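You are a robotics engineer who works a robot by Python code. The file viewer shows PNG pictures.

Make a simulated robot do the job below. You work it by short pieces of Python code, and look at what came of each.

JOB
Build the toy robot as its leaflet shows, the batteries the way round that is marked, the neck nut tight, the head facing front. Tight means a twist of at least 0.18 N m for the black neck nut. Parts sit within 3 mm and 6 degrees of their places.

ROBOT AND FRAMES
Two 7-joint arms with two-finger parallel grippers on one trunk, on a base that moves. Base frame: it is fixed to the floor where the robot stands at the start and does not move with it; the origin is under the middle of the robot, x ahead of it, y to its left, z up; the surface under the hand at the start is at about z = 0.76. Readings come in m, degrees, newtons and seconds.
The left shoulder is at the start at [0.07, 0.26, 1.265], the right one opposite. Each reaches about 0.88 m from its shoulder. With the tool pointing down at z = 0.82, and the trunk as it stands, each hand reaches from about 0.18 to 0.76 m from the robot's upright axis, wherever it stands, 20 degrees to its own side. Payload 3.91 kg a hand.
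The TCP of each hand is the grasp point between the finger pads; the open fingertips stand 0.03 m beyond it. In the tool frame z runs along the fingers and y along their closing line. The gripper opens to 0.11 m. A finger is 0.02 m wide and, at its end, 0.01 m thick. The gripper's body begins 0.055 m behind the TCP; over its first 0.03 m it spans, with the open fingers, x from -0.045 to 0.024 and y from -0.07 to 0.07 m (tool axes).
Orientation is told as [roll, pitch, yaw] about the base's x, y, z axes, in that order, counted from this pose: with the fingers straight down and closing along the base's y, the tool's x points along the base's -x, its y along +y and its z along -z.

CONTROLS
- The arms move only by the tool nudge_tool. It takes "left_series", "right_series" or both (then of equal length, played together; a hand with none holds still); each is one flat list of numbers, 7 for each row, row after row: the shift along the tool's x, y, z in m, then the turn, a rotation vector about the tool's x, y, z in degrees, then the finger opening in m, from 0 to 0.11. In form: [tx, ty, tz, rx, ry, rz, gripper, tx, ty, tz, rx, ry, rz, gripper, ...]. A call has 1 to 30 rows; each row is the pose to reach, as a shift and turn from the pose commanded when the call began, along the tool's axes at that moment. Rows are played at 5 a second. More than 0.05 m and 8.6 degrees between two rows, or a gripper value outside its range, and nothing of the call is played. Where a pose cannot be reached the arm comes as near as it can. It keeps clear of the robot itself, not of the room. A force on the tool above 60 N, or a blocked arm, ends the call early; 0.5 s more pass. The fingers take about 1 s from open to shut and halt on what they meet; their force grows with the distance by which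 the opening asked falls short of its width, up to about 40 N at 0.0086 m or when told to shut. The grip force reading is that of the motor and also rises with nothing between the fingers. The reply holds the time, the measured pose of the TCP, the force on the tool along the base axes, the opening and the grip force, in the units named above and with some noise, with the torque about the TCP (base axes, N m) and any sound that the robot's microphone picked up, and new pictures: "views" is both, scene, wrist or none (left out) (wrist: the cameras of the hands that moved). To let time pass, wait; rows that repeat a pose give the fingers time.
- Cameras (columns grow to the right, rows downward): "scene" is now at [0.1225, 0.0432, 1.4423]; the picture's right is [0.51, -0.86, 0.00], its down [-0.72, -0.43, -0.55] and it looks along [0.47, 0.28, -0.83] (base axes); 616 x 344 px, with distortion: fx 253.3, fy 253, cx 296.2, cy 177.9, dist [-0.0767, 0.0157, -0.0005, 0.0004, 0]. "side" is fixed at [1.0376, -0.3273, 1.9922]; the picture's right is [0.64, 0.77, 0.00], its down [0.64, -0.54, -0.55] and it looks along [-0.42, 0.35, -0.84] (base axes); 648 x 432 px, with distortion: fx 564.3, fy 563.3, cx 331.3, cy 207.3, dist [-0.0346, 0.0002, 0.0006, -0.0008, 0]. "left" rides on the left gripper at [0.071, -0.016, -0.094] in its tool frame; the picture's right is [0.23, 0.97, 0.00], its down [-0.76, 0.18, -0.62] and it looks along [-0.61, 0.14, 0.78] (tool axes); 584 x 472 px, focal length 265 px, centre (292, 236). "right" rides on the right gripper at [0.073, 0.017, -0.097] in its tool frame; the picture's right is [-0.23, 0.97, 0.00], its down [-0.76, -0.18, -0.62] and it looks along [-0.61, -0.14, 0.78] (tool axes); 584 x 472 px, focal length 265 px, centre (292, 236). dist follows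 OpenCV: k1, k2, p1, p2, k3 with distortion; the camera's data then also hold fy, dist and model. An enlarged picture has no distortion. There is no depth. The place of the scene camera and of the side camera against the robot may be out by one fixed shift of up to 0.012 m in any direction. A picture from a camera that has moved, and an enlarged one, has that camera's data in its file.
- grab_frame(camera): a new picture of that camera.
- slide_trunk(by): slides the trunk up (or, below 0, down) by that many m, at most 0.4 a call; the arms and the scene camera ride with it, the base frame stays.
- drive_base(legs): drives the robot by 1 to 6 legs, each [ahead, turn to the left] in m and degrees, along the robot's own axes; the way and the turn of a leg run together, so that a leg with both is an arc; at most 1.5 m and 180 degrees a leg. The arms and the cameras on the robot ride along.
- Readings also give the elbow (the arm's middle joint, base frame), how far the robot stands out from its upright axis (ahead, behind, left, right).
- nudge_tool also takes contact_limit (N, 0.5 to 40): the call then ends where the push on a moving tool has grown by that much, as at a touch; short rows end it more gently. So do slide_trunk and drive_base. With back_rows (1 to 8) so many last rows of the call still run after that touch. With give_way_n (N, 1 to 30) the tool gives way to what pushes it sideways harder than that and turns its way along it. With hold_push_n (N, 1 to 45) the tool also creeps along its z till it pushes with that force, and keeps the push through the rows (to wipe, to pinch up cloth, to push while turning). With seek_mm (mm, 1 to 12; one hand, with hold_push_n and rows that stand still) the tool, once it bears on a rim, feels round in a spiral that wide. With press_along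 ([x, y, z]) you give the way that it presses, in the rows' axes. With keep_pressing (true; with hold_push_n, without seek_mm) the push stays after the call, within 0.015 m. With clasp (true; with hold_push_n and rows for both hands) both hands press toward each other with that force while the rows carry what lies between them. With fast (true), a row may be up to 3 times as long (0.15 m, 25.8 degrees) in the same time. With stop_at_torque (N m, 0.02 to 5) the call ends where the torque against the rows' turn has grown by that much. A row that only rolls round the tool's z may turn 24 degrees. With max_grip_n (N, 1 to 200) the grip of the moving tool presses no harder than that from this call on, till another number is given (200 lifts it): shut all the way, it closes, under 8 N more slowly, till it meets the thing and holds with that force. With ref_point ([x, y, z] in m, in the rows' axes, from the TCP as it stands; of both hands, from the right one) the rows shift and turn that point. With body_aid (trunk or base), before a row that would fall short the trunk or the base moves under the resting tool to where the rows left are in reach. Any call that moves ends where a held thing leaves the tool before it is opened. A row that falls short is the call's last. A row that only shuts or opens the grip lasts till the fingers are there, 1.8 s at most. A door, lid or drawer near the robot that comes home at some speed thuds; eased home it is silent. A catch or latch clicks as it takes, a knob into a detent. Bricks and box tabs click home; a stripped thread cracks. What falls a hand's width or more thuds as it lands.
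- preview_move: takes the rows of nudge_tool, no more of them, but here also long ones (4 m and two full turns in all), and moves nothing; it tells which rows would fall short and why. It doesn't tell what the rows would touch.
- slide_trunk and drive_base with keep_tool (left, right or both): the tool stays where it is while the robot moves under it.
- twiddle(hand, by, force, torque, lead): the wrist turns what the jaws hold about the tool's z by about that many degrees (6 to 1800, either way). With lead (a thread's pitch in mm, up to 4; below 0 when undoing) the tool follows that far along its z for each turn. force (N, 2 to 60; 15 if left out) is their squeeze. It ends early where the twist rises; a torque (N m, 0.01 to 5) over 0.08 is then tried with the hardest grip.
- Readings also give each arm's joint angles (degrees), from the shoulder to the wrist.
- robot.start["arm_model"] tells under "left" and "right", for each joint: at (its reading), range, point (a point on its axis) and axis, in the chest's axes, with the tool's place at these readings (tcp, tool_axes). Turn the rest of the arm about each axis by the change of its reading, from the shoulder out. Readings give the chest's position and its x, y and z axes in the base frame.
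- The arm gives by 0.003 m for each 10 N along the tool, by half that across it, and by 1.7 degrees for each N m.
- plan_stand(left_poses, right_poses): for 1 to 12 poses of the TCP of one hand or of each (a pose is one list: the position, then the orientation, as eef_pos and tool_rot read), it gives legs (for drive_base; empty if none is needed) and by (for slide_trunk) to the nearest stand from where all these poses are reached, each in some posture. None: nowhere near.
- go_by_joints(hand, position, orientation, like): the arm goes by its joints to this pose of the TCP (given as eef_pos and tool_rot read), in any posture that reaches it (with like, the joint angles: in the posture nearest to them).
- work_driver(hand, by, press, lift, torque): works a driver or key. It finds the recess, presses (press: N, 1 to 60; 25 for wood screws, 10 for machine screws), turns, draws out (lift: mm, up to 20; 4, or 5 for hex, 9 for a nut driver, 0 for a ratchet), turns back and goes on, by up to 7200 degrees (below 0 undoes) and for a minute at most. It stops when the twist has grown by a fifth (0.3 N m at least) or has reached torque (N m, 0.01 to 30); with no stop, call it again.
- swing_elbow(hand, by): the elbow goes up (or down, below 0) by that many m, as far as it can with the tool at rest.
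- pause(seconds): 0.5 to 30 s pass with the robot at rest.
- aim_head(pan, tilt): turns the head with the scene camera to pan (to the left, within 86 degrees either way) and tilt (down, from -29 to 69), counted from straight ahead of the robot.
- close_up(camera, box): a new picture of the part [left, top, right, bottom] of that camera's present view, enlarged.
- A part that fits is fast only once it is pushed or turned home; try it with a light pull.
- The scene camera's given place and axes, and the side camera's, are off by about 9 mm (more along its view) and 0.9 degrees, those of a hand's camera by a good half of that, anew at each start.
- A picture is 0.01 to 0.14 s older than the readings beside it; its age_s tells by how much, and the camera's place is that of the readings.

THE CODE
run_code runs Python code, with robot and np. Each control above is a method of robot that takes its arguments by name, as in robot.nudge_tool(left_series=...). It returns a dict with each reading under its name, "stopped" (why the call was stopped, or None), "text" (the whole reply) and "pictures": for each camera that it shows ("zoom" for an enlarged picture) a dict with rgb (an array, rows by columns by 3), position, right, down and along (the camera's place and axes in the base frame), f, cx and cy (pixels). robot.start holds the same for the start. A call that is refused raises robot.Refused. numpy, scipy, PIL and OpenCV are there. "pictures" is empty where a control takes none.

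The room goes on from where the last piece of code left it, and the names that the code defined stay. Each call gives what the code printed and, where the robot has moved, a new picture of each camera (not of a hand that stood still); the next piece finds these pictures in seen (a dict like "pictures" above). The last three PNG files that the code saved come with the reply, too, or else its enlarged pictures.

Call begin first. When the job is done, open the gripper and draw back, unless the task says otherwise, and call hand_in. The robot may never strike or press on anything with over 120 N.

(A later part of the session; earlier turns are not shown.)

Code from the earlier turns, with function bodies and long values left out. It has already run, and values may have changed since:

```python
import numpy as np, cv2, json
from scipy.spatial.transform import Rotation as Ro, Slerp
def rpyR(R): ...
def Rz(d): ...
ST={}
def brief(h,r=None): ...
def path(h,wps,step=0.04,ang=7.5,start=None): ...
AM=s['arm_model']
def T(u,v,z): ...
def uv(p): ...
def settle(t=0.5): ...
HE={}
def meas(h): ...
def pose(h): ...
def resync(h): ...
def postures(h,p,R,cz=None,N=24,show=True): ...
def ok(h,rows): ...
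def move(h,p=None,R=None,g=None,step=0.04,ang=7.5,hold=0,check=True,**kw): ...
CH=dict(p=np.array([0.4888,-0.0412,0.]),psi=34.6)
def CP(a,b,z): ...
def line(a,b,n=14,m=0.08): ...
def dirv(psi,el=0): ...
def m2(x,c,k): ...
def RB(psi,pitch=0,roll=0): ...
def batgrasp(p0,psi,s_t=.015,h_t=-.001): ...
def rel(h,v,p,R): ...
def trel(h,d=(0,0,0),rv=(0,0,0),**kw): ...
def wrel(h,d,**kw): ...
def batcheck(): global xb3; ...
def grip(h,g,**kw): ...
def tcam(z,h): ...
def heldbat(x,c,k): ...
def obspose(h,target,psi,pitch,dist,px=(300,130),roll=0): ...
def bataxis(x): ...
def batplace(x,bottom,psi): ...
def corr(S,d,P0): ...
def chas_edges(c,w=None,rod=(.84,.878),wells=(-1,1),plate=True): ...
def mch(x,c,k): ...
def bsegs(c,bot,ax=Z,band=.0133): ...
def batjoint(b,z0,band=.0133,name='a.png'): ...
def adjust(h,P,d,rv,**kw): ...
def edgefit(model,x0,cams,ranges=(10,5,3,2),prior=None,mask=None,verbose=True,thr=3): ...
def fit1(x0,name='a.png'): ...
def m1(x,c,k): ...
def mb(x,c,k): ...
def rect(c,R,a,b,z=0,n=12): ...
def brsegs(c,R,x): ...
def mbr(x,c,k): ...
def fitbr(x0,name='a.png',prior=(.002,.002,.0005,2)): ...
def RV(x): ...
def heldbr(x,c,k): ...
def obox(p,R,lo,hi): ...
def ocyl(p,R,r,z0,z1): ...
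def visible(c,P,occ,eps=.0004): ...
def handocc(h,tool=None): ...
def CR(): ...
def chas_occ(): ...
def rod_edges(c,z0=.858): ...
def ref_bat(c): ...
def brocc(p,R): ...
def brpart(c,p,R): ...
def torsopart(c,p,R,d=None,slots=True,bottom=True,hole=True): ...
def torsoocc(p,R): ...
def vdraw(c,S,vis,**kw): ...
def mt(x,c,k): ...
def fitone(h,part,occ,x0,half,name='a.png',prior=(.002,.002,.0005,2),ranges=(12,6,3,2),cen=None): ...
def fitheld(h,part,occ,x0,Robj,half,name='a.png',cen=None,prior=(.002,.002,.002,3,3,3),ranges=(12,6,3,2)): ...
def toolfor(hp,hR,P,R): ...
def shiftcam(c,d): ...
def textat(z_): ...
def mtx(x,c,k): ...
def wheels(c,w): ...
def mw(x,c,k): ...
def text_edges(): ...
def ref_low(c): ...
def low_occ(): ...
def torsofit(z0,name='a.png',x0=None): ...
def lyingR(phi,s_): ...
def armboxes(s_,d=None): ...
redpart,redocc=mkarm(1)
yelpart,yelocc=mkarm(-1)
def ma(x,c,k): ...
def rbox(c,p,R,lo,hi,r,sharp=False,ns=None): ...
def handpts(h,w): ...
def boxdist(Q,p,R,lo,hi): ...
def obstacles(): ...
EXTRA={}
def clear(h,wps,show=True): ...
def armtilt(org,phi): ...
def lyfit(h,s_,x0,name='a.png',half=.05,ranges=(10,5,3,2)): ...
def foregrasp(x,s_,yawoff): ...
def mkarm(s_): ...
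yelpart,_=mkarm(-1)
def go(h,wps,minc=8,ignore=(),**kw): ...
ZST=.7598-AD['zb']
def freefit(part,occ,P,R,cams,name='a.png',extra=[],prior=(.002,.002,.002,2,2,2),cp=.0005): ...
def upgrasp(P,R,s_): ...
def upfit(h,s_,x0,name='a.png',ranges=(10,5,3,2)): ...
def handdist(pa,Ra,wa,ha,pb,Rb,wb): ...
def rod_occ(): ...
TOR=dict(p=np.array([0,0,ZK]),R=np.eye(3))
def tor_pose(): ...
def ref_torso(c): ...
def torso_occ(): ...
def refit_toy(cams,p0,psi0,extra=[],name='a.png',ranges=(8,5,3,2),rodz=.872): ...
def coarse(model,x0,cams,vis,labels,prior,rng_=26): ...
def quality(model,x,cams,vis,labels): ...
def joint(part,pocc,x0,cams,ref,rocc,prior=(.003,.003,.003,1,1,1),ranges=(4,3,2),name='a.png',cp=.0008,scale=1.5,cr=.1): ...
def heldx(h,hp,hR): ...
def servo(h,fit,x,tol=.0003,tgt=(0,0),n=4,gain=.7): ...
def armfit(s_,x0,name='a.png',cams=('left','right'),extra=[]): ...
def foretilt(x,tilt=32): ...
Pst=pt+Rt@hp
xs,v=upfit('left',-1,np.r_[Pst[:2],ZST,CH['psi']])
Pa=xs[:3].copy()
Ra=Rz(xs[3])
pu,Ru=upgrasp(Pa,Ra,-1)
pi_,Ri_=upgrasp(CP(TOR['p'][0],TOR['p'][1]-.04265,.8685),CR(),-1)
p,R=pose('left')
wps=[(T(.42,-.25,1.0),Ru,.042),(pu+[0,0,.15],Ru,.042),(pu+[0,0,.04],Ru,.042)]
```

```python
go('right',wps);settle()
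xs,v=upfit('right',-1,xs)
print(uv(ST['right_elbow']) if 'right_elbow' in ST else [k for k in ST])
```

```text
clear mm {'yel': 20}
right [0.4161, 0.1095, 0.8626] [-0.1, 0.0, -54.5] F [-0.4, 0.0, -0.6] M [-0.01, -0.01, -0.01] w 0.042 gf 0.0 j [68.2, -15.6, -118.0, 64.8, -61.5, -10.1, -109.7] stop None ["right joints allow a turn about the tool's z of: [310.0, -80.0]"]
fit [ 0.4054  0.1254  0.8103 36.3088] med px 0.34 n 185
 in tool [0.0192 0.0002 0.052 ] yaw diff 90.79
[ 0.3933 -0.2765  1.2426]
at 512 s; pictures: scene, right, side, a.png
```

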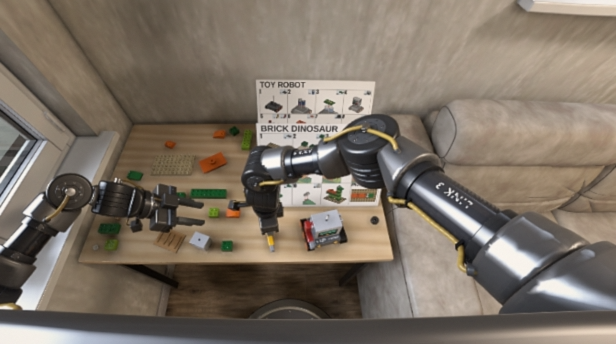

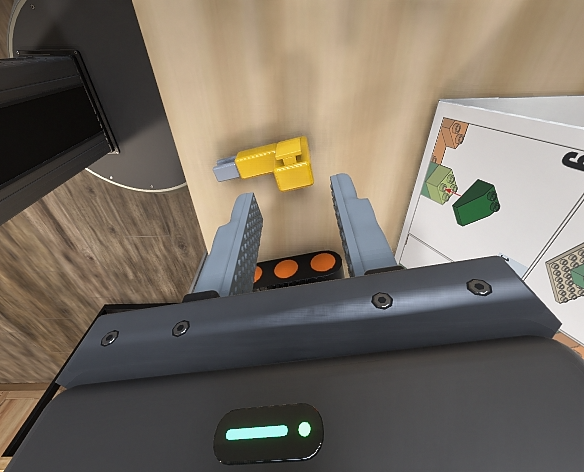

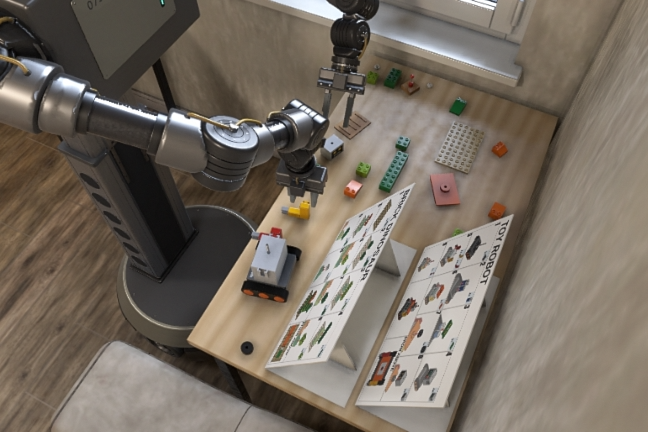

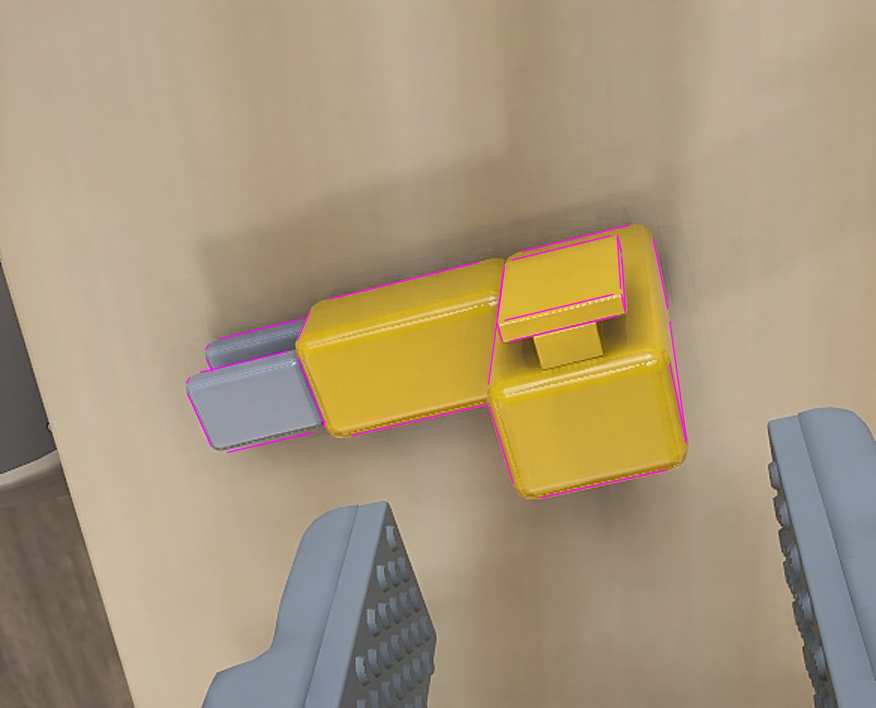

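```python
pu,Ru=upgrasp(xs[:3],Rz(xs[3]),-1);p1,R1=rel('right',v,pu,Ru)
move('right',p1+[0,0,.018],R1,step=.01);settle()
xs,v=upfit('right',-1,xs)
pu,Ru=upgrasp(xs[:3],Rz(xs[3]),-1);p1,R1=rel('right',v,pu,Ru)
r=move('right',p1,R1,step=.005,contact_limit=3);settle()
xs,v=upfit('right',-1,xs)
```

```text
right [0.4165, 0.1083, 0.8416] [0.1, 0.3, -54.1] F [0.0, -0.3, -0.4] M [0.04, -0.02, -0.01] w 0.042 gf 0.1 j [64.6, -15.7, -117.2, 59.9, -60.7, -11.7, -114.8] stop None ["right joints allow a turn about the tool's z of: [250.0, -70.0]"]
fit [ 0.4048  0.1256  0.8105 36.2713] med px 0.3 n 178
 in tool [0.0206 0.0005 0.0308] yaw diff 90.23
right [0.4178, 0.1102, 0.8213] [-0.1, -0.2, -53.4] F [0.3, -0.4, 0.0] M [-0.02, -0.01, 0.01] w 0.042 gf 0.0 j [62.4, -17.6, -119.3, 54.2, -58.9, -10.2, -117.9] stop None ["right joints allow a turn about the tool's z of: [230.0, -70.0]"]
fit [ 0.4051  0.1257  0.8104 36.2327] med px 0.27 n 163
 in tool [ 0.0197 -0.0005  0.0113] yaw diff 89.73
at 515 s; pictures: scene, right, side, a.png
```

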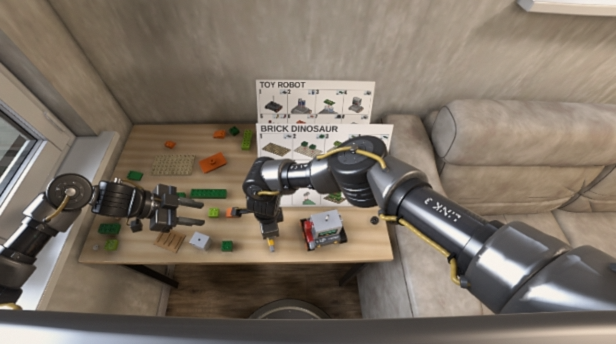

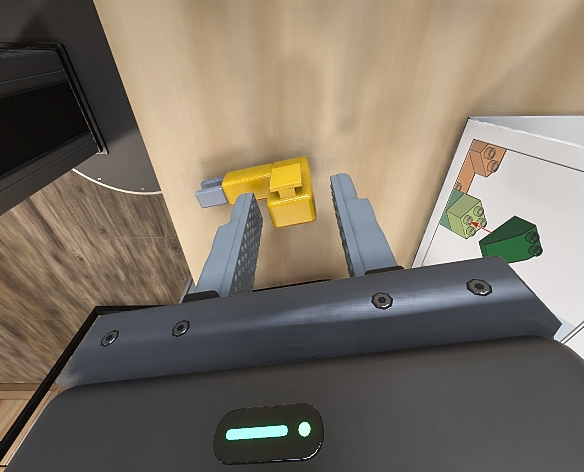

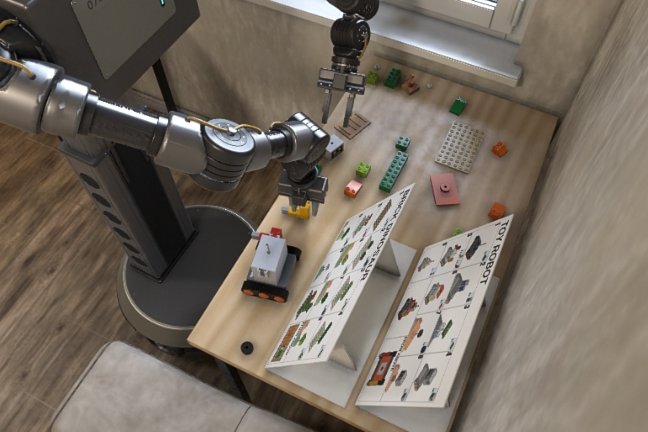

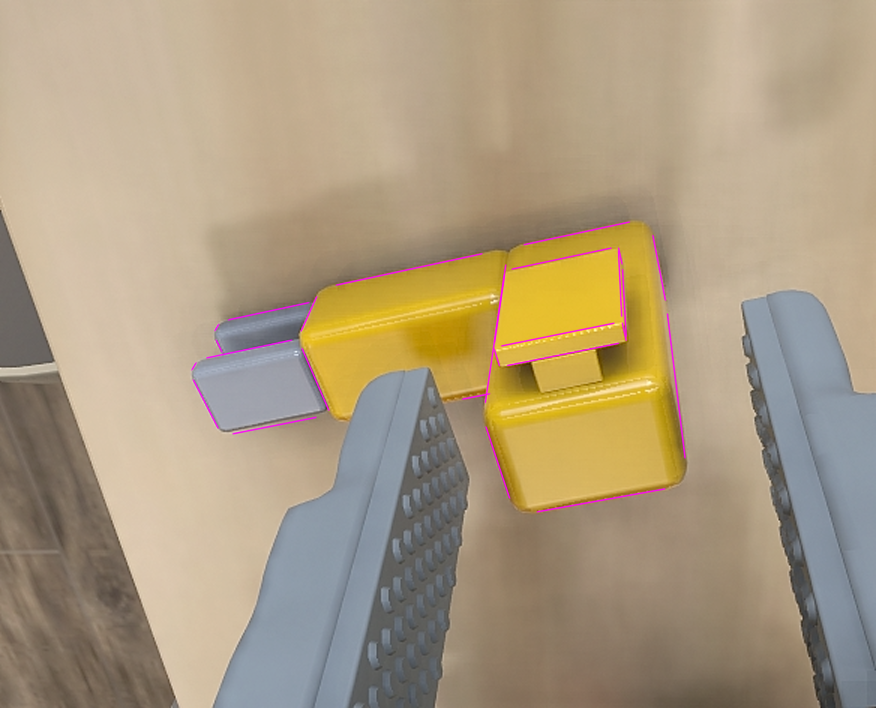

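```python
pt,Rt=v['tool'];hp0=Rt.T@(xs[:3]-pt);hR0=Rt.T@Rz(xs[3])
grip('right',0,max_grip_n=30);settle()
EXTRA.pop('yel')
wrel('right',(0,0,.02),step=.01);settle()
hp,hR=fitheld('right',yelpart,yelocc,np.r_[hp0,0,0,0],hR0,.05,cen=hp0+hR0@np.array([-.02,-.01,-.022]))
PI=CP(TOR['p'][0],TOR['p'][1]-.04265,.8935);pi_,Ri_=toolfor(hp,hR,PI,CR());print(pi_,rpyR(Ri_))
p,R=pose('right')
wps=[(np.r_[p[:2],.995],R,None),(np.r_[pi_[:2],.995]-.02*CR()[:,1],Ri_,None),(pi_+[0,0,.02]-.004*CR()[:,1],Ri_,None)]
clear('right',wps);print(ok('right',path('right',wps+[(pi_-[0,0,.025],Ri_,None)])))
```

```text
right [0.4183, 0.1105, 0.8212] [-0.1, -0.3, -53.4] F [0.02, 0.19, 0.41] M [-0.01, 0.01, -0.02] w 0.023 gf 27.8 j [62.4, -17.6, -119.4, 54.0, -58.9, -10.2, -118.0] stop None ["right joints allow a turn about the tool's z of: [230.0, -70.0]"]
right [0.416, 0.1097, 0.8424] [-0.1, -0.3, -53.4] F [0.2, 0.4, -0.1] M [-0.01, 0.02, -0.01] w 0.023 gf 28.1 j [64.8, -16.3, -117.5, 59.2, -61.1, -11.2, -115.1] stop None ["right joints allow a turn about the tool's z of: [250.0, -70.0]"]
fit [ 0.0201  0.0001  0.0113  0.0021  0.1007 -0.1466] med px 0.31 n 141
[ 0.5281 -0.1     0.9049] [ -0.0555  -0.2971 -53.6047]
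clear mm {'torso': 27}
True
at 519 s; pictures: scene, right, side, a.png
```

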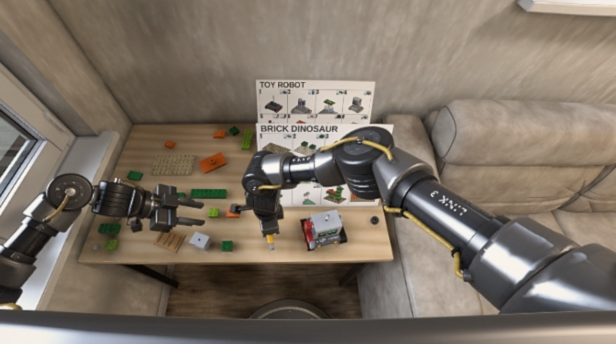

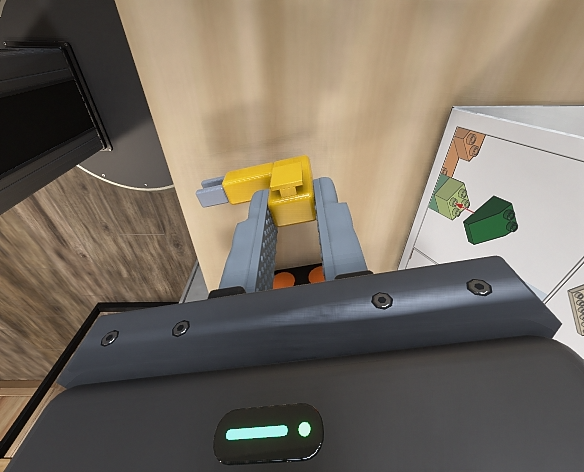

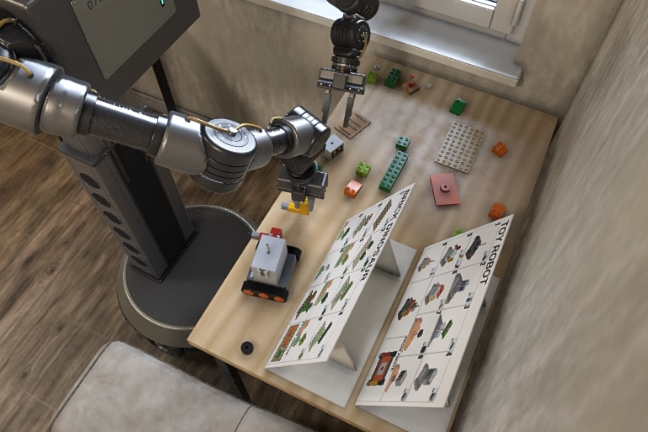

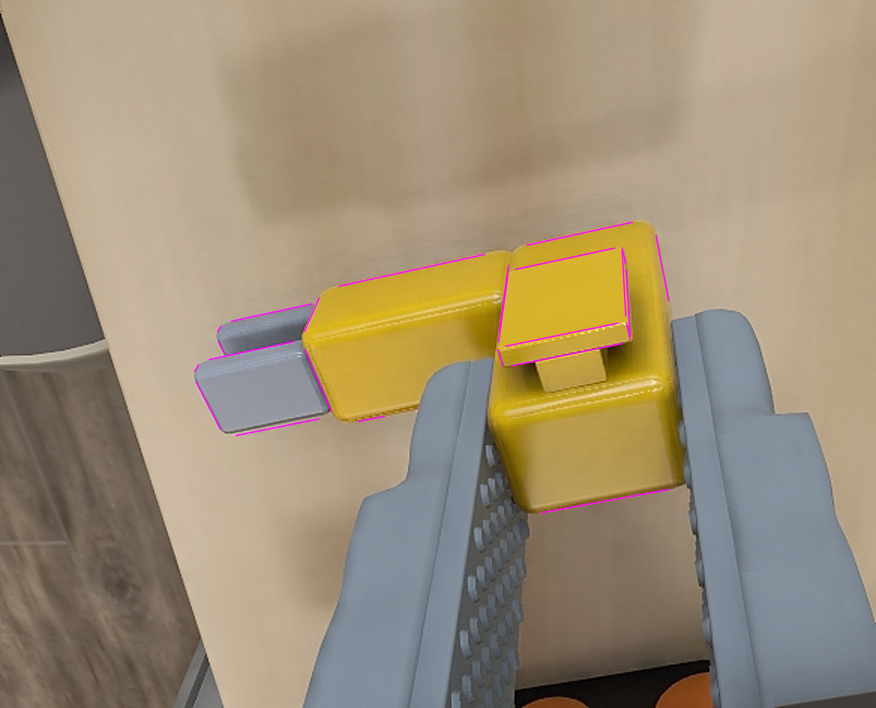

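```python
go('right',wps);settle()
print(heldx('right',hp,hR))
pr_,Rr_=meas('right')
for psi_,pit,dist in((0,-28,.31),(-10,-28,.28),(-20,-30,.26),(10,-25,.28),(-30,-35,.25),(20,-20,.28)):
    pO,RO=obspose('left',CP(0,-.035,.87),psi_,pit,dist,px=(300,140))
    cam=pO+RO@HE['left'][0]
    print(psi_,pit,dist,'tcp ab',np.round(CR().T@(pO-CH['p']),3),'cam',np.round(CR().T@(cam-CH['p']),3),'hd',round(handdist(pO,RO,.042,'left',pr_,Rr_,.023),3))
    o=postures('left',pO,RO,N=12)
```

```text
clear mm {'torso': 27}
right [0.5301, -0.1017, 0.9225] [-0.1, -0.3, -53.4] F [0.5, 0.2, 0.0] M [0.04, -0.01, -0.03] w 0.023 gf 27.2 j [78.5, 21.3, -115.9, 101.5, -62.5, -16.4, -115.0] stop None ["right joints allow a turn about the tool's z of: [290.0, -60.0]"]
[ 0.0007 -0.0453  0.911  -0.003   0.0445  0.2045]
0 -28 0.31 tcp ab [-0.085  0.02   1.027] cam [-0.197  0.072  1.084] hd -0.016
   [  24.   -4.  -73.  115.   -1. -109.   53.] mg 6 elbow uvz [0.24 0.06 1.05] j5 [ 0.26 -0.15  1.15]
-10 -28 0.28 tcp ab [-0.057  0.02   1.006] cam [-0.158  0.091  1.064] hd -0.022
   [  16.   -4.  -59.  113.  -10. -100.   38.] mg 15 elbow uvz [0.2  0.07 1.03] j5 [ 0.28 -0.13  1.13]
-20 -30 0.26 tcp ab [-0.039  0.022  0.99 ] cam [-0.128  0.111  1.043] hd -0.028
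   [ 17.  -2. -68. 111.  38. -93.  -9.] mg 21 elbow uvz [0.2  0.08 1.03] j5 [ 0.26 -0.13  1.11]
   [  9.  -6. -48. 112. -16. -92.  21.] mg 17 elbow uvz [0.16 0.06 1.02] j5 [ 0.29 -0.11  1.12]
   [  73.   -5. -106.  108.  -69.  -49.  154.] mg 15 elbow uvz [0.43 0.05 1.27] j5 [ 0.35 -0.17  1.23]
10 -25 0.28 tcp ab [-0.066 -0.006  1.01 ] cam [-0.182  0.025  1.074] hd -0.029
   [  26.   -8.  -73.  105.    2. -109.   59.] mg 6 elbow uvz [0.25 0.03 1.06] j5 [ 0.28 -0.18  1.14]
-30 -35 0.25 tcp ab [-0.029  0.031  0.978] cam [-0.102  0.137  1.02 ] hd -0.02
   [ 56.   7. -90. 110. -59. -55. 114.] mg 25 elbow uvz [0.4  0.13 1.17] j5 [ 0.37 -0.1   1.18]
   [ -1. -12. -42. 112.  21. -84. -35.] mg 11 elbow uvz [0.09 0.03 1.02] j5 [ 0.26 -0.12  1.1 ]
   [ -2. -12. -34. 112. -12. -84.  -9.] mg 11 elbow uvz [0.09 0.03 1.02] j5 [ 0.28 -0.09  1.1 ]
20 -20 0.28 tcp ab [-0.058 -0.021  1.016] cam [-0.172 -0.013  1.09 ] hd -0.041
   [  26.  -14.  -68.   98.    3. -113.   64.] mg 2 elbow uvz [0.25 0.   1.07] j5 [ 0.29 -0.21  1.16]
at 523 s; pictures: scene, right, side
```

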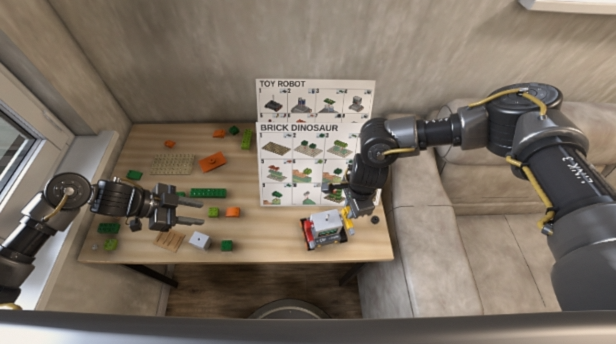

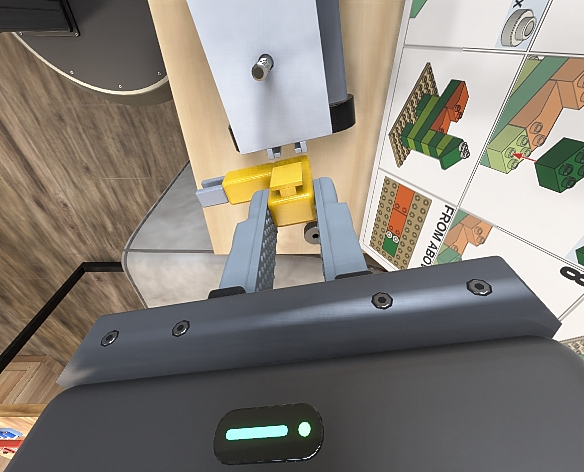

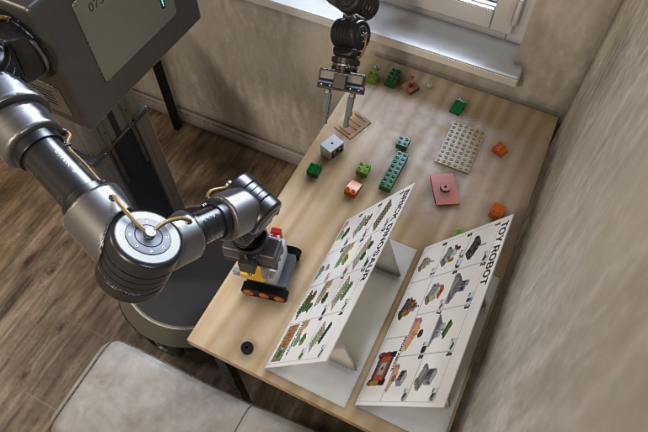

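```python
def search_obs(h,target,others,psis,pits,dists,pxs=((300,140),(180,130),(420,130)),rolls=(0,),minh=.025,score=None,top=6):
    out=[];oh='right' if h=='left' else 'left';O=obstacles()
    P_,_=handpts(h,ST[h+'_grip_width'])
    for psi_ in psis:
      for pit in pits:
        for dist in dists:
          for px in pxs:
            for rl in rolls:
              pO,RO=obspose(h,target,psi_,pit,dist,px=px,roll=rl)
              hd=min([handdist(pO,RO,ST[h+'_grip_width'],h,p_,R_,w_) for p_,R_,w_ in others]+[9])
              if hd<minh: continue
              Q=P_@RO.T+pO
              if min(boxdist(Q,*b).min() for b in O.values())<.015: continue
              cam=CR().T@(pO+RO@HE[h][0]-target)
              out.append((score(cam),psi_,pit,dist,px,rl,hd,cam,pO,RO))
    out.sort(key=lambda o:-o[0]);res=[]
    for o in out[:150]:
        ps_=postures(h,o[8],o[9],N=5,show=False)
        if ps_ and ps_[0][1]>12:
            print(round(o[0],2),o[1:6],'hd',round(o[6],3),'cam',np.round(o[7],3),np.round(ps_[0][0]),'elb',np.round(uv(ps_[0][2][3]),2));res.append((o[8],o[9],ps_[0][0]))
            if len(res)>=top: break
    return res
tg_=CP(0,-.035,.87)
others=[(pi_+[0,0,.02],Ri_,.023),(pi_-[0,0,.025],Ri_,.042)]
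res=search_obs('left',tg_,others,range(-50,31,10),(-20,-30,-40,-50,-60),(.2,.24,.28,.32),score=lambda c:abs(c[0])/(c@c)*(1 if c[2]>.06 else .3))
```

```text
3.25 (-10, -60, 0.28, (420, 130), 0) hd 0.032 cam [-0.255  0.082  0.082] [-10. -10. -75. 101.  54. -33. -25.] elb [0.02 0.03 1.02]
3.02 (-20, -60, 0.28, (420, 130), 0) hd 0.03 cam [-0.237  0.125  0.082] [ -7.  -1. -74. 109.  41. -40. -20.] elb [0.04 0.09 1.01]
2.85 (-10, -60, 0.32, (420, 130), 0) hd 0.068 cam [-0.291  0.093  0.094] [-18. -10. -76. 105.  55. -29. -32.] elb [-0.03  0.03  1.03]
2.7 (-30, -60, 0.28, (420, 130), 0) hd 0.025 cam [-0.212  0.164  0.082] [ -6.   7. -65. 115.  18. -45.  -9.] elb [0.05 0.14 1.01]
2.64 (-20, -60, 0.32, (420, 130), 0) hd 0.064 cam [-0.271  0.143  0.094] [-14.  -1. -74. 114.  44. -38. -28.] elb [-0.    0.09  1.02]
2.63 (0, -60, 0.32, (300, 140), 0) hd 0.046 cam [-0.27   0.159  0.066] [-22.  -3. -68. 111.  53. -23. -28.] elb [-0.05  0.08  1.03]
at 523 s; pictures: none, as the robot has not moved
```

```python
for i,(pO,RO,q) in enumerate(res):
    w=[(pO-.06*RO[:,2]+[0,0,.03],RO,None),(pO,RO,None)]
    print(i,uv(pO),clear('left',w,show=False),ok('left',path('left',w)))
XR_=lambda:[ ]
redx=redocc(CP(-.0004,.04215,.8685),CR())
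x=armfit(-1,heldx('right',hp,hR),cams=('right',),extra=redx)
```

```text
PREVIEW left hand would fall short: row 12, 13, 14 (row 12: the arm would meet the robot's body; short by 0.025 m and 3.0 degrees; the last pose is in reach with the trunk moved by -0.1 m; with body_aid the robot looks for a place from which the rows are in reach)
0 [ 0.2889 -0.311   0.9675] {} False
1 [ 0.2865 -0.2858  0.9675] {} True
PREVIEW left hand would fall short: row 12, 13, 14 (row 12: the arm would meet the robot's body; short by 0.02 m and 2.0 degrees; the last pose is in reach with the trunk moved by -0.65 m; with body_aid the robot looks for a place from which the rows are in reach)
2 [ 0.2508 -0.3069  0.9792] {} False
3 [ 0.2885 -0.2605  0.9675] {'obody': 26} True
4 [ 0.2497 -0.2751  0.9792] {} True
5 [ 0.2669 -0.216   0.9519] {} True
pose mm [  0.36 -45.91 911.93] deg [ 0.3  -0.12  0.28] cam [[-0.2, -0.2, -0.1]] q [0.97, 0.99]
at 523 s; pictures: scene, side, a.png
```

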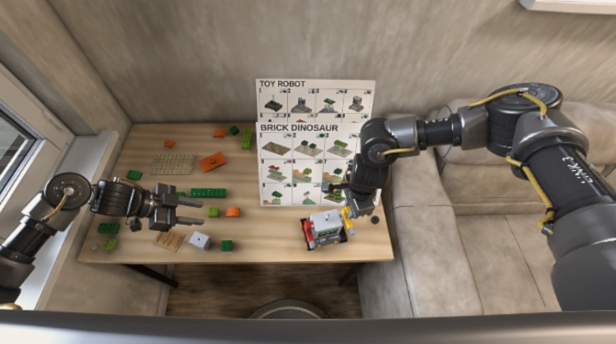

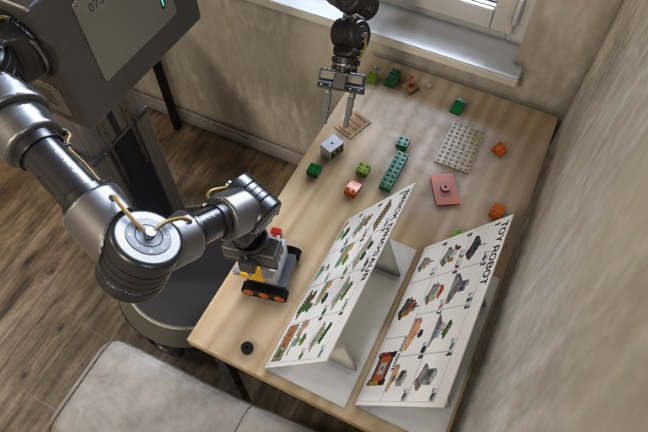

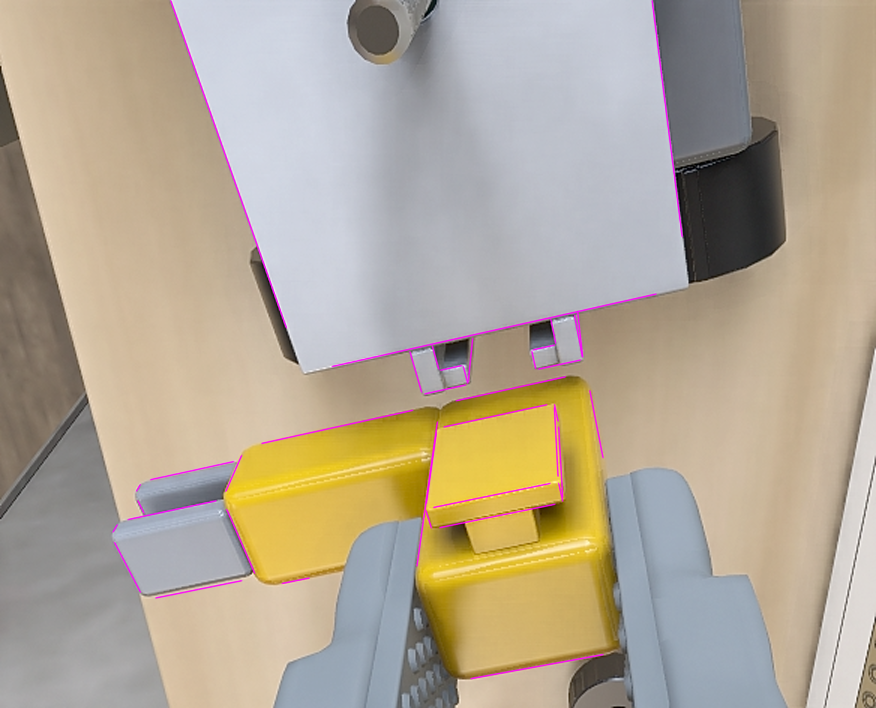

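```python
pO,RO,q=res[4]
go('left',[(pO-.06*RO[:,2]+[0,0,.03],RO,None),(pO,RO,None)]);settle();resync('left')
x=armfit(-1,x,extra=redx)
```

```text
clear mm {}
left [0.3452, -0.1462, 0.9787] [0.0, -60.1, -19.8] F [-0.6, 0.3, -1.3] M [0.01, 0.02, 0.0] w 0.0418 gf 0.0 j [-16.9, -1.9, -70.1, 113.2, 39.9, -37.0, -28.8] stop None ["left joints allow a turn about the tool's z of: [160.0, -70.0]"]
pose mm [  0.69 -46.48 911.73] deg [ 0.41 -0.3   0.21] cam [[0.7, 1.7, 0.1], [-0.3, 0.4, 0.2]] q [0.91, 0.95, 0.95, 0.99]
at 529 s; pictures: scene, left, side, a.png
```

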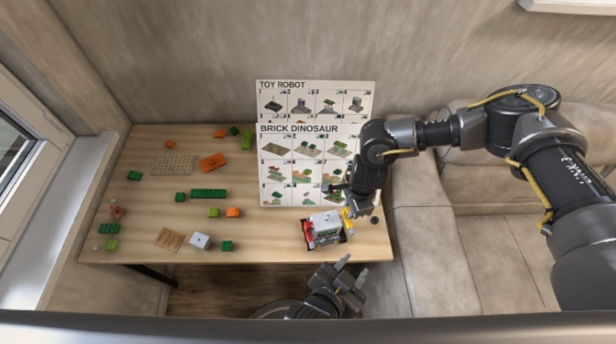

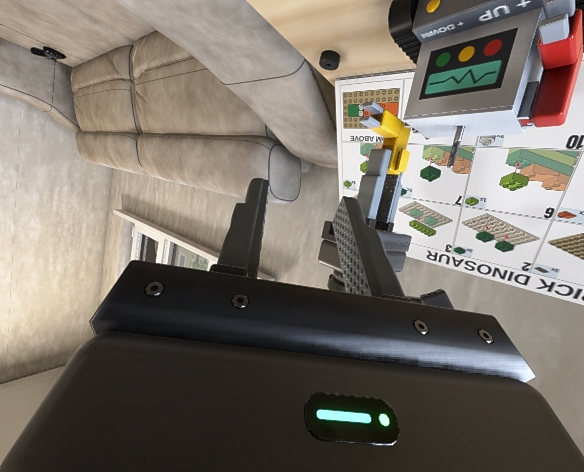

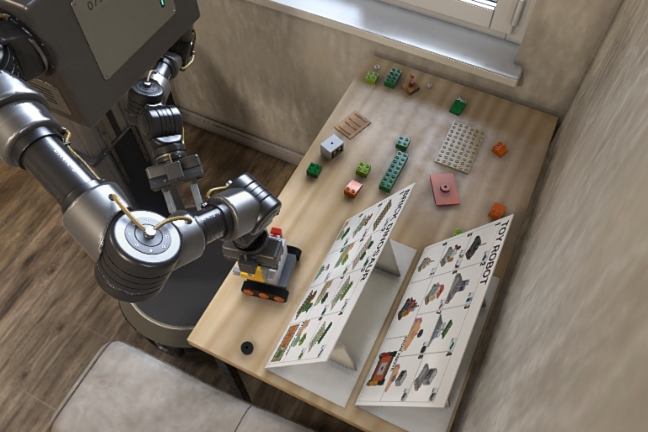

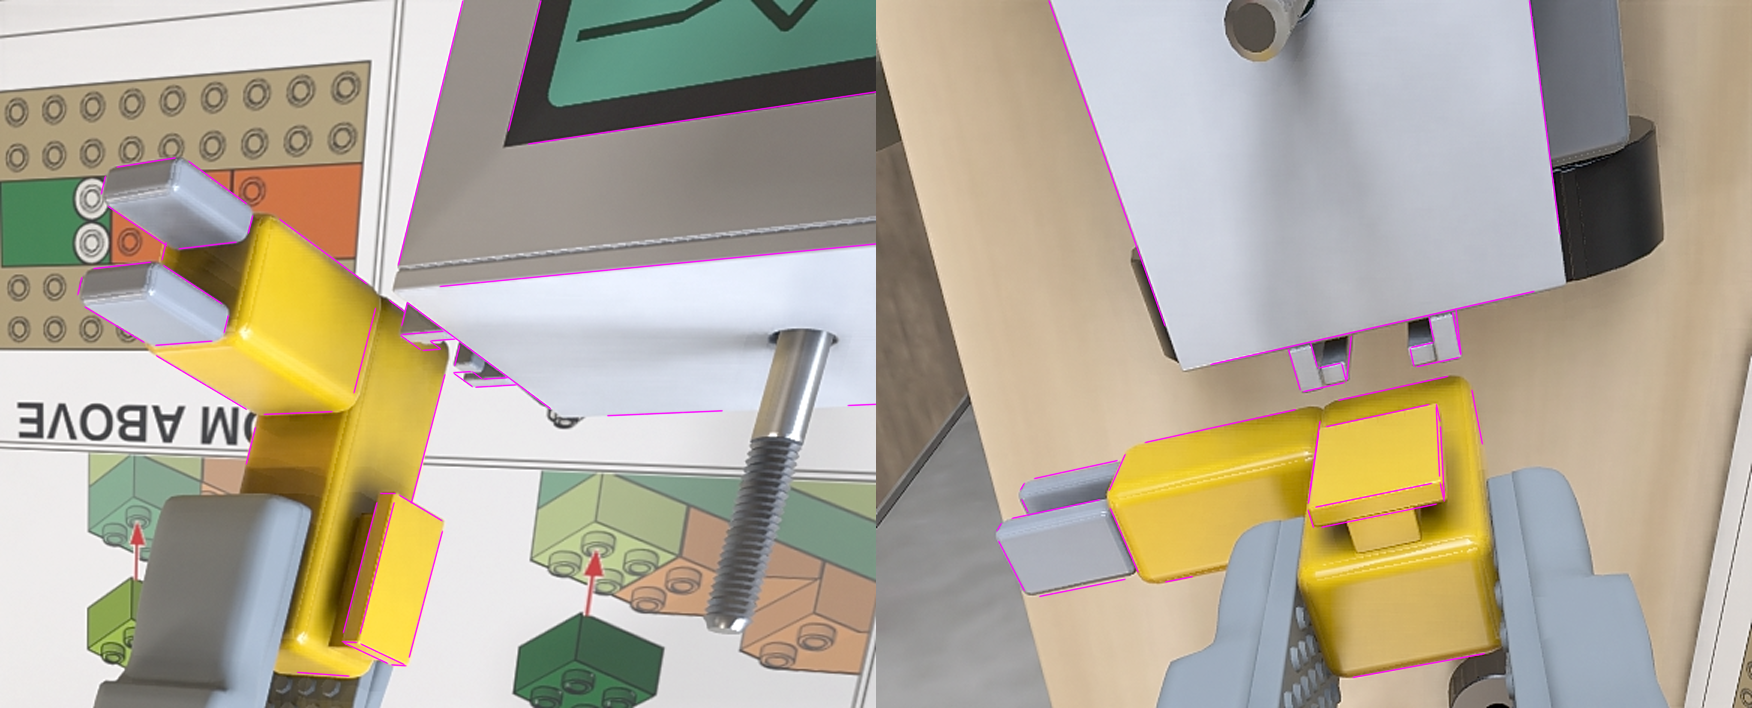

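```python
tgt=np.array([TOR['p'][0],TOR['p'][1]-.04265])
tr=np.degrees(Ro.from_matrix(TOR['R']).as_rotvec())
d=np.r_[tgt[0]-x[0],tgt[1]-.0012-x[1],.8935-x[2]]
r=adjust('right',CP(*x[:3]),d,tr-x[3:6],step=.005,contact_limit=3);settle()
x0=np.r_[x[:3]+d,tr]
fit=lambda x0:armfit(-1,x0,extra=redx)
x=fit(x0)
print(tgt)
```

```text
right [0.5291, -0.1005, 0.9079] [-0.3, -0.8, -54.0] F [-0.3, 0.4, 0.2] M [-0.01, -0.03, -0.02] w 0.023 gf 26.9 j [76.4, 20.2, -116.6, 98.3, -61.3, -17.1, -116.3] stop None ["right joints allow a turn about the tool's z of: [290.0, -60.0]"]
pose mm [  1.03 -45.09 895.22] deg [-0.16 -0.14 -0.28] cam [[0.2, 1.6, 0.3], [-1.1, 0.5, -0.3]] q [0.91, 0.94, 0.95, 0.95]
[ 0.0001 -0.0429]
at 530 s; pictures: scene, right, side, a.png
```

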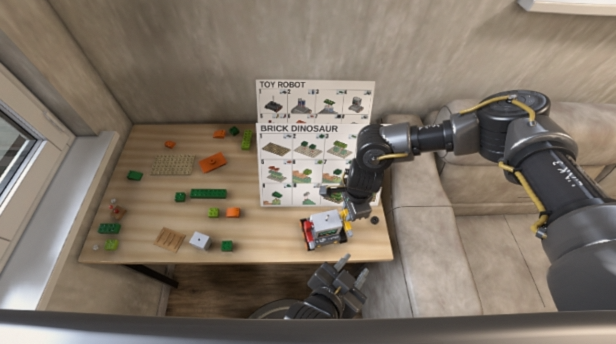

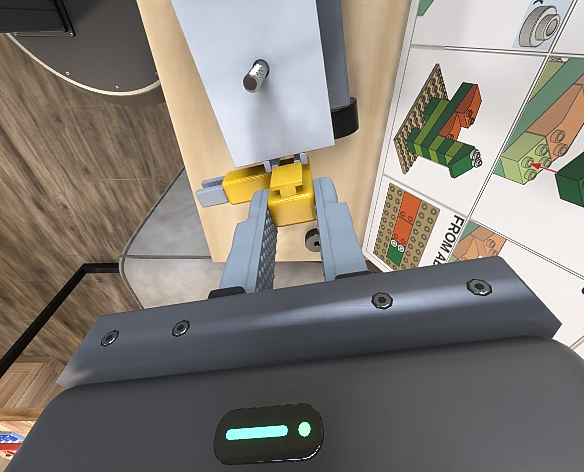

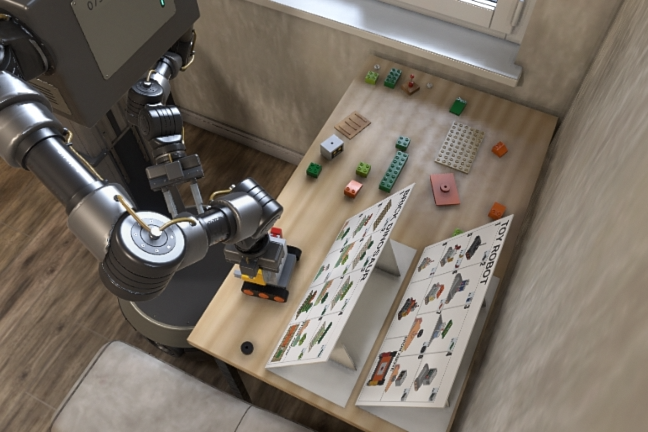

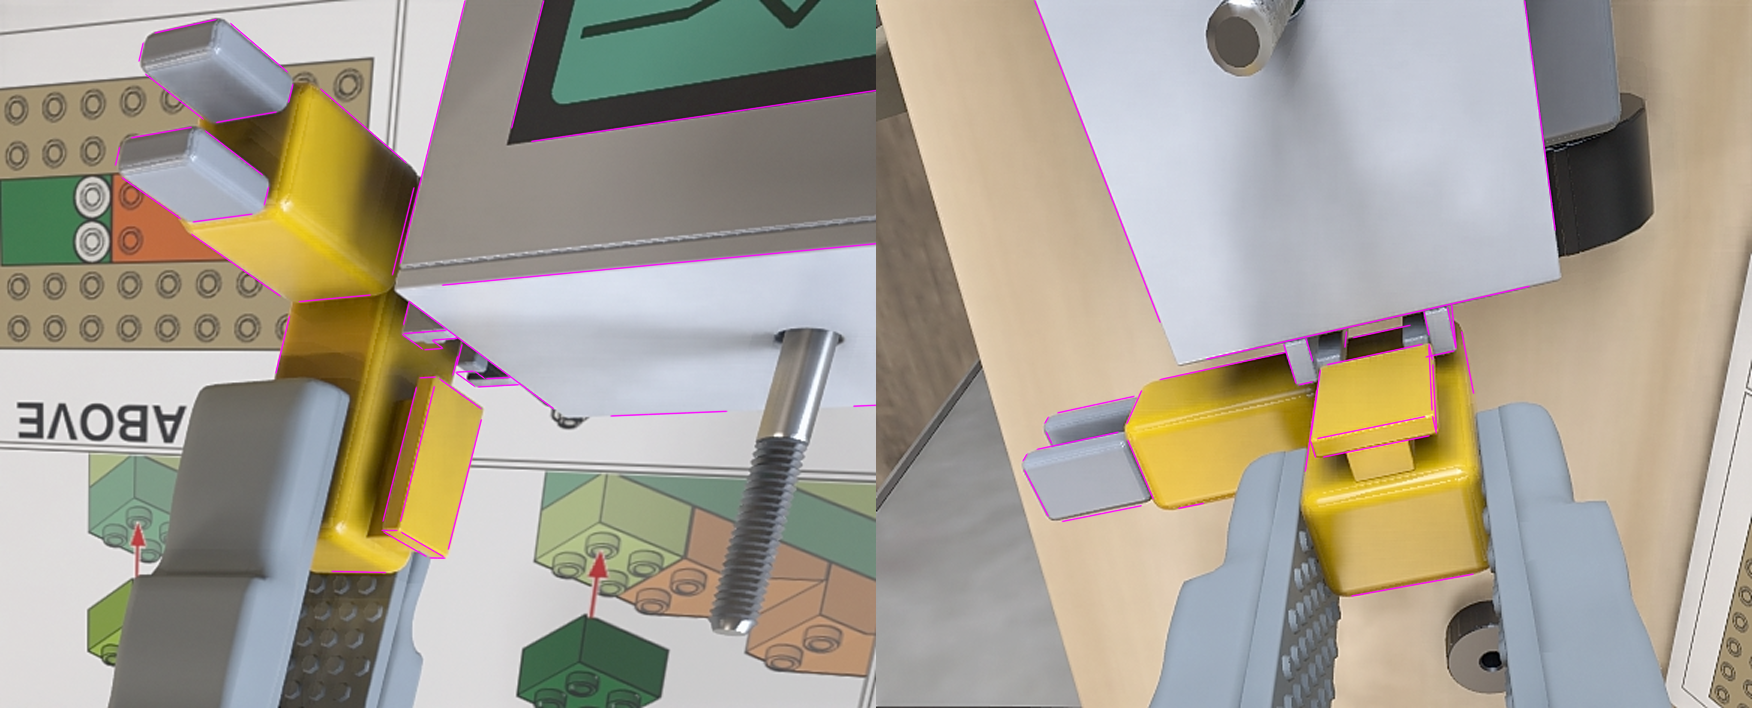

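```python
d=np.r_[(tgt-x[:2])*.75,.8932-x[2]]
r=adjust('right',CP(*x[:3]),d,(0,0,0),contact_limit=2.5,free=False);settle()
x0=x.copy();x0[:3]+=d;x=fit(x0)
x=servo('right',fit,x,tol=.00028,tgt=tgt);brief('right')
```

```text
right [0.5277, -0.1012, 0.9049] [0.0, -0.6, -54.0] F [-0.4, -0.4, -0.8] M [0.0, 0.02, -0.03] w 0.023 gf 27.7 j [76.1, 20.1, -116.7, 98.3, -61.1, -17.5, -116.3] stop None ["right joints allow a turn about the tool's z of: [290.0, -60.0]"]
pose mm [ -0.58 -44.04 892.78] deg [-0.13 -0.14 -0.37] cam [[0.6, 1.6, 0.1], [-0.4, 0.4, -0.1]] q [0.88, 0.96, 0.95, 0.97]
pose mm [ -0.31 -43.24 892.59] deg [-0.13 -0.14 -0.38] cam [[0.6, 1.6, 0.1], [-0.6, 0.8, -0.3]] q [0.89, 0.98, 0.96, 0.95]
pose mm [ -0.38 -43.17 892.67] deg [-0.1  -0.22 -0.27] cam [[0.7, 1.6, 0.0], [-0.5, 1.0, -0.3]] q [0.9, 0.98, 0.98, 0.95]
pose mm [  0.05 -42.62 893.17] deg [-0.04 -0.11 -0.34] cam [[0.5, 1.6, 0.1], [-0.3, 0.7, -0.6]] q [0.89, 0.97, 1.0, 0.94]
pose mm [ -0.03 -42.65 893.18] deg [-0.05 -0.16 -0.3 ] cam [[0.5, 1.6, 0.1], [-0.2, 0.7, -0.5]] q [0.89, 0.99, 0.98, 0.94]
right [0.5278, -0.0988, 0.9036] [-0.2, -0.6, -54.0] F [0.3, -0.2, -0.3] M [-0.03, 0.02, -0.03] w 0.023 gf 27.1 j [76.1, 19.9, -116.7, 98.2, -61.2, -17.4, -116.1] stop None []
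at 536 s; pictures: scene, side, a.png
```

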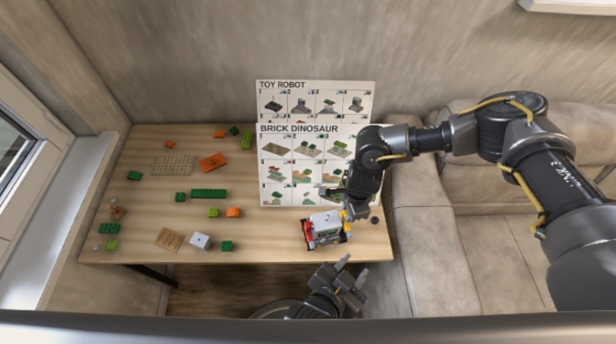

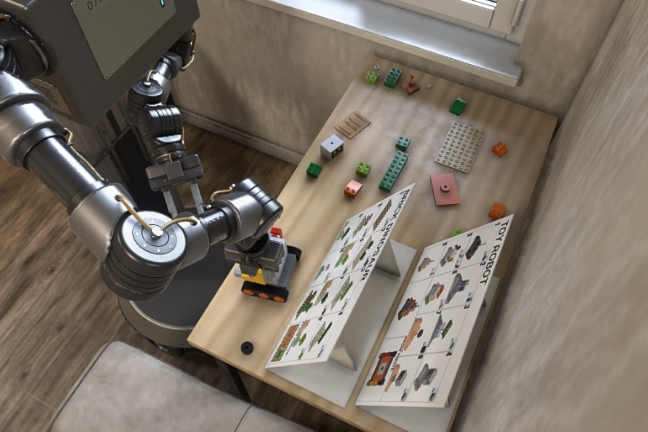

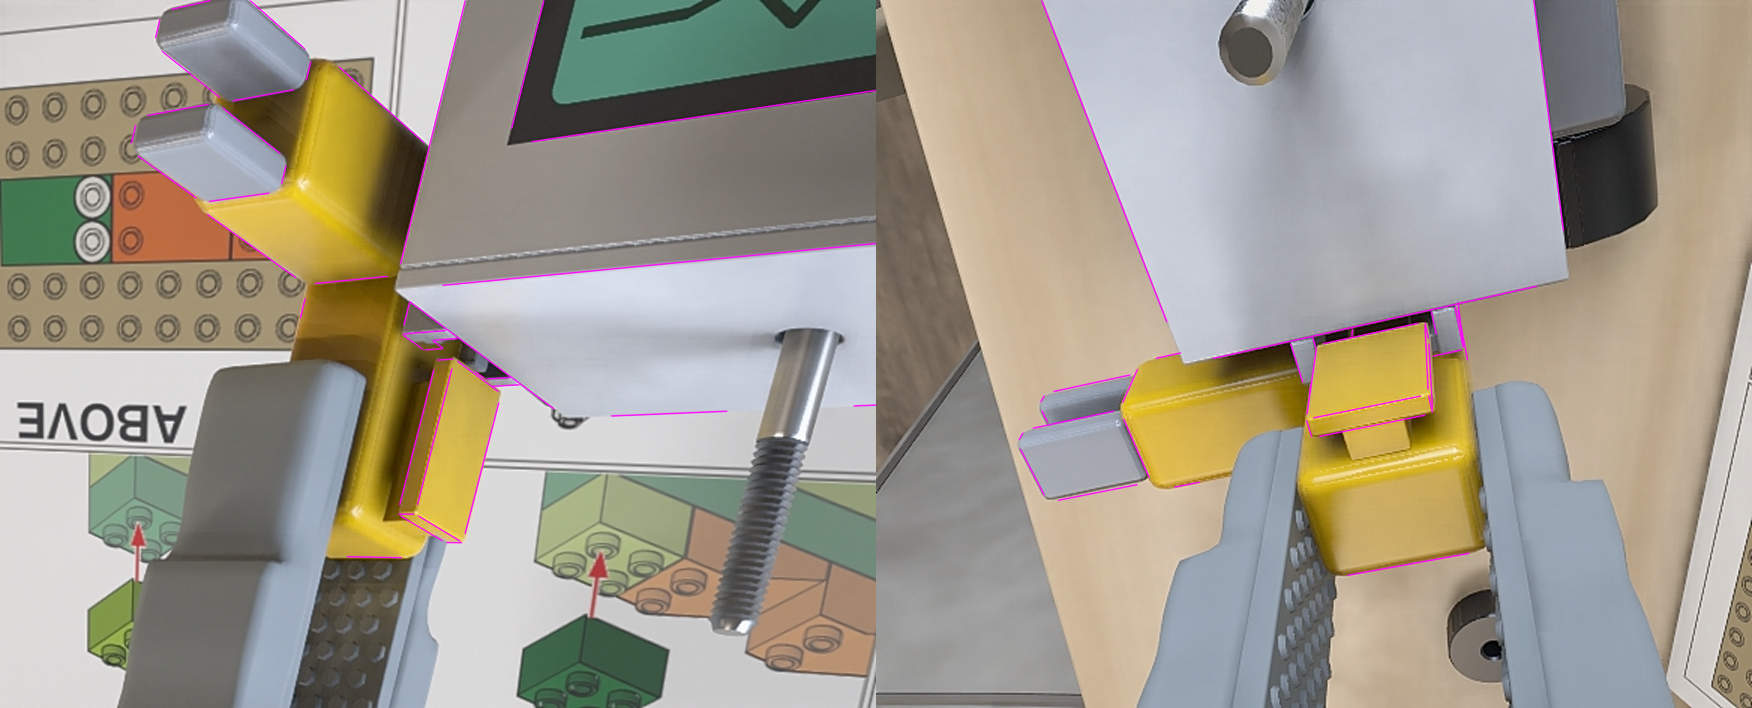

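```python
r=adjust('right',CP(*x[:3]),(0,-.0002,-.006),(0,0,0),step=.001,contact_limit=2.5,free=False);settle();brief('right')
x0=x.copy();x0[2]=heldx('right',hp,hR)[2]+.0005;x0[1]-=.0002
x=fit(x0)
```

```text
right [0.5288, -0.0991, 0.8984] [-0.2, -0.6, -54.0] F [-0.3, -0.3, -0.7] M [0.01, 0.03, -0.03] w 0.023 gf 27.2 j [75.5, 19.7, -116.9, 97.1, -60.6, -17.5, -117.0] stop None ["right joints allow a turn about the tool's z of: [290.0, -60.0]"]
right [0.5289, -0.0992, 0.8985] [-0.2, -0.6, -54.0] F [0.13, -0.1, 0.12] M [-0.04, 0.01, -0.01] w 0.023 gf 27.4 j [75.5, 19.7, -116.9, 97.1, -60.6, -17.5, -117.0] stop None []
pose mm [  0.56 -43.19 887.46] deg [-0.03 -0.23 -0.33] cam [[0.5, 1.6, 0.2], [-0.5, 0.5, -0.4]] q [0.91, 0.97, 0.98, 0.95]
at 538 s; pictures: scene, right, side, a.png
```

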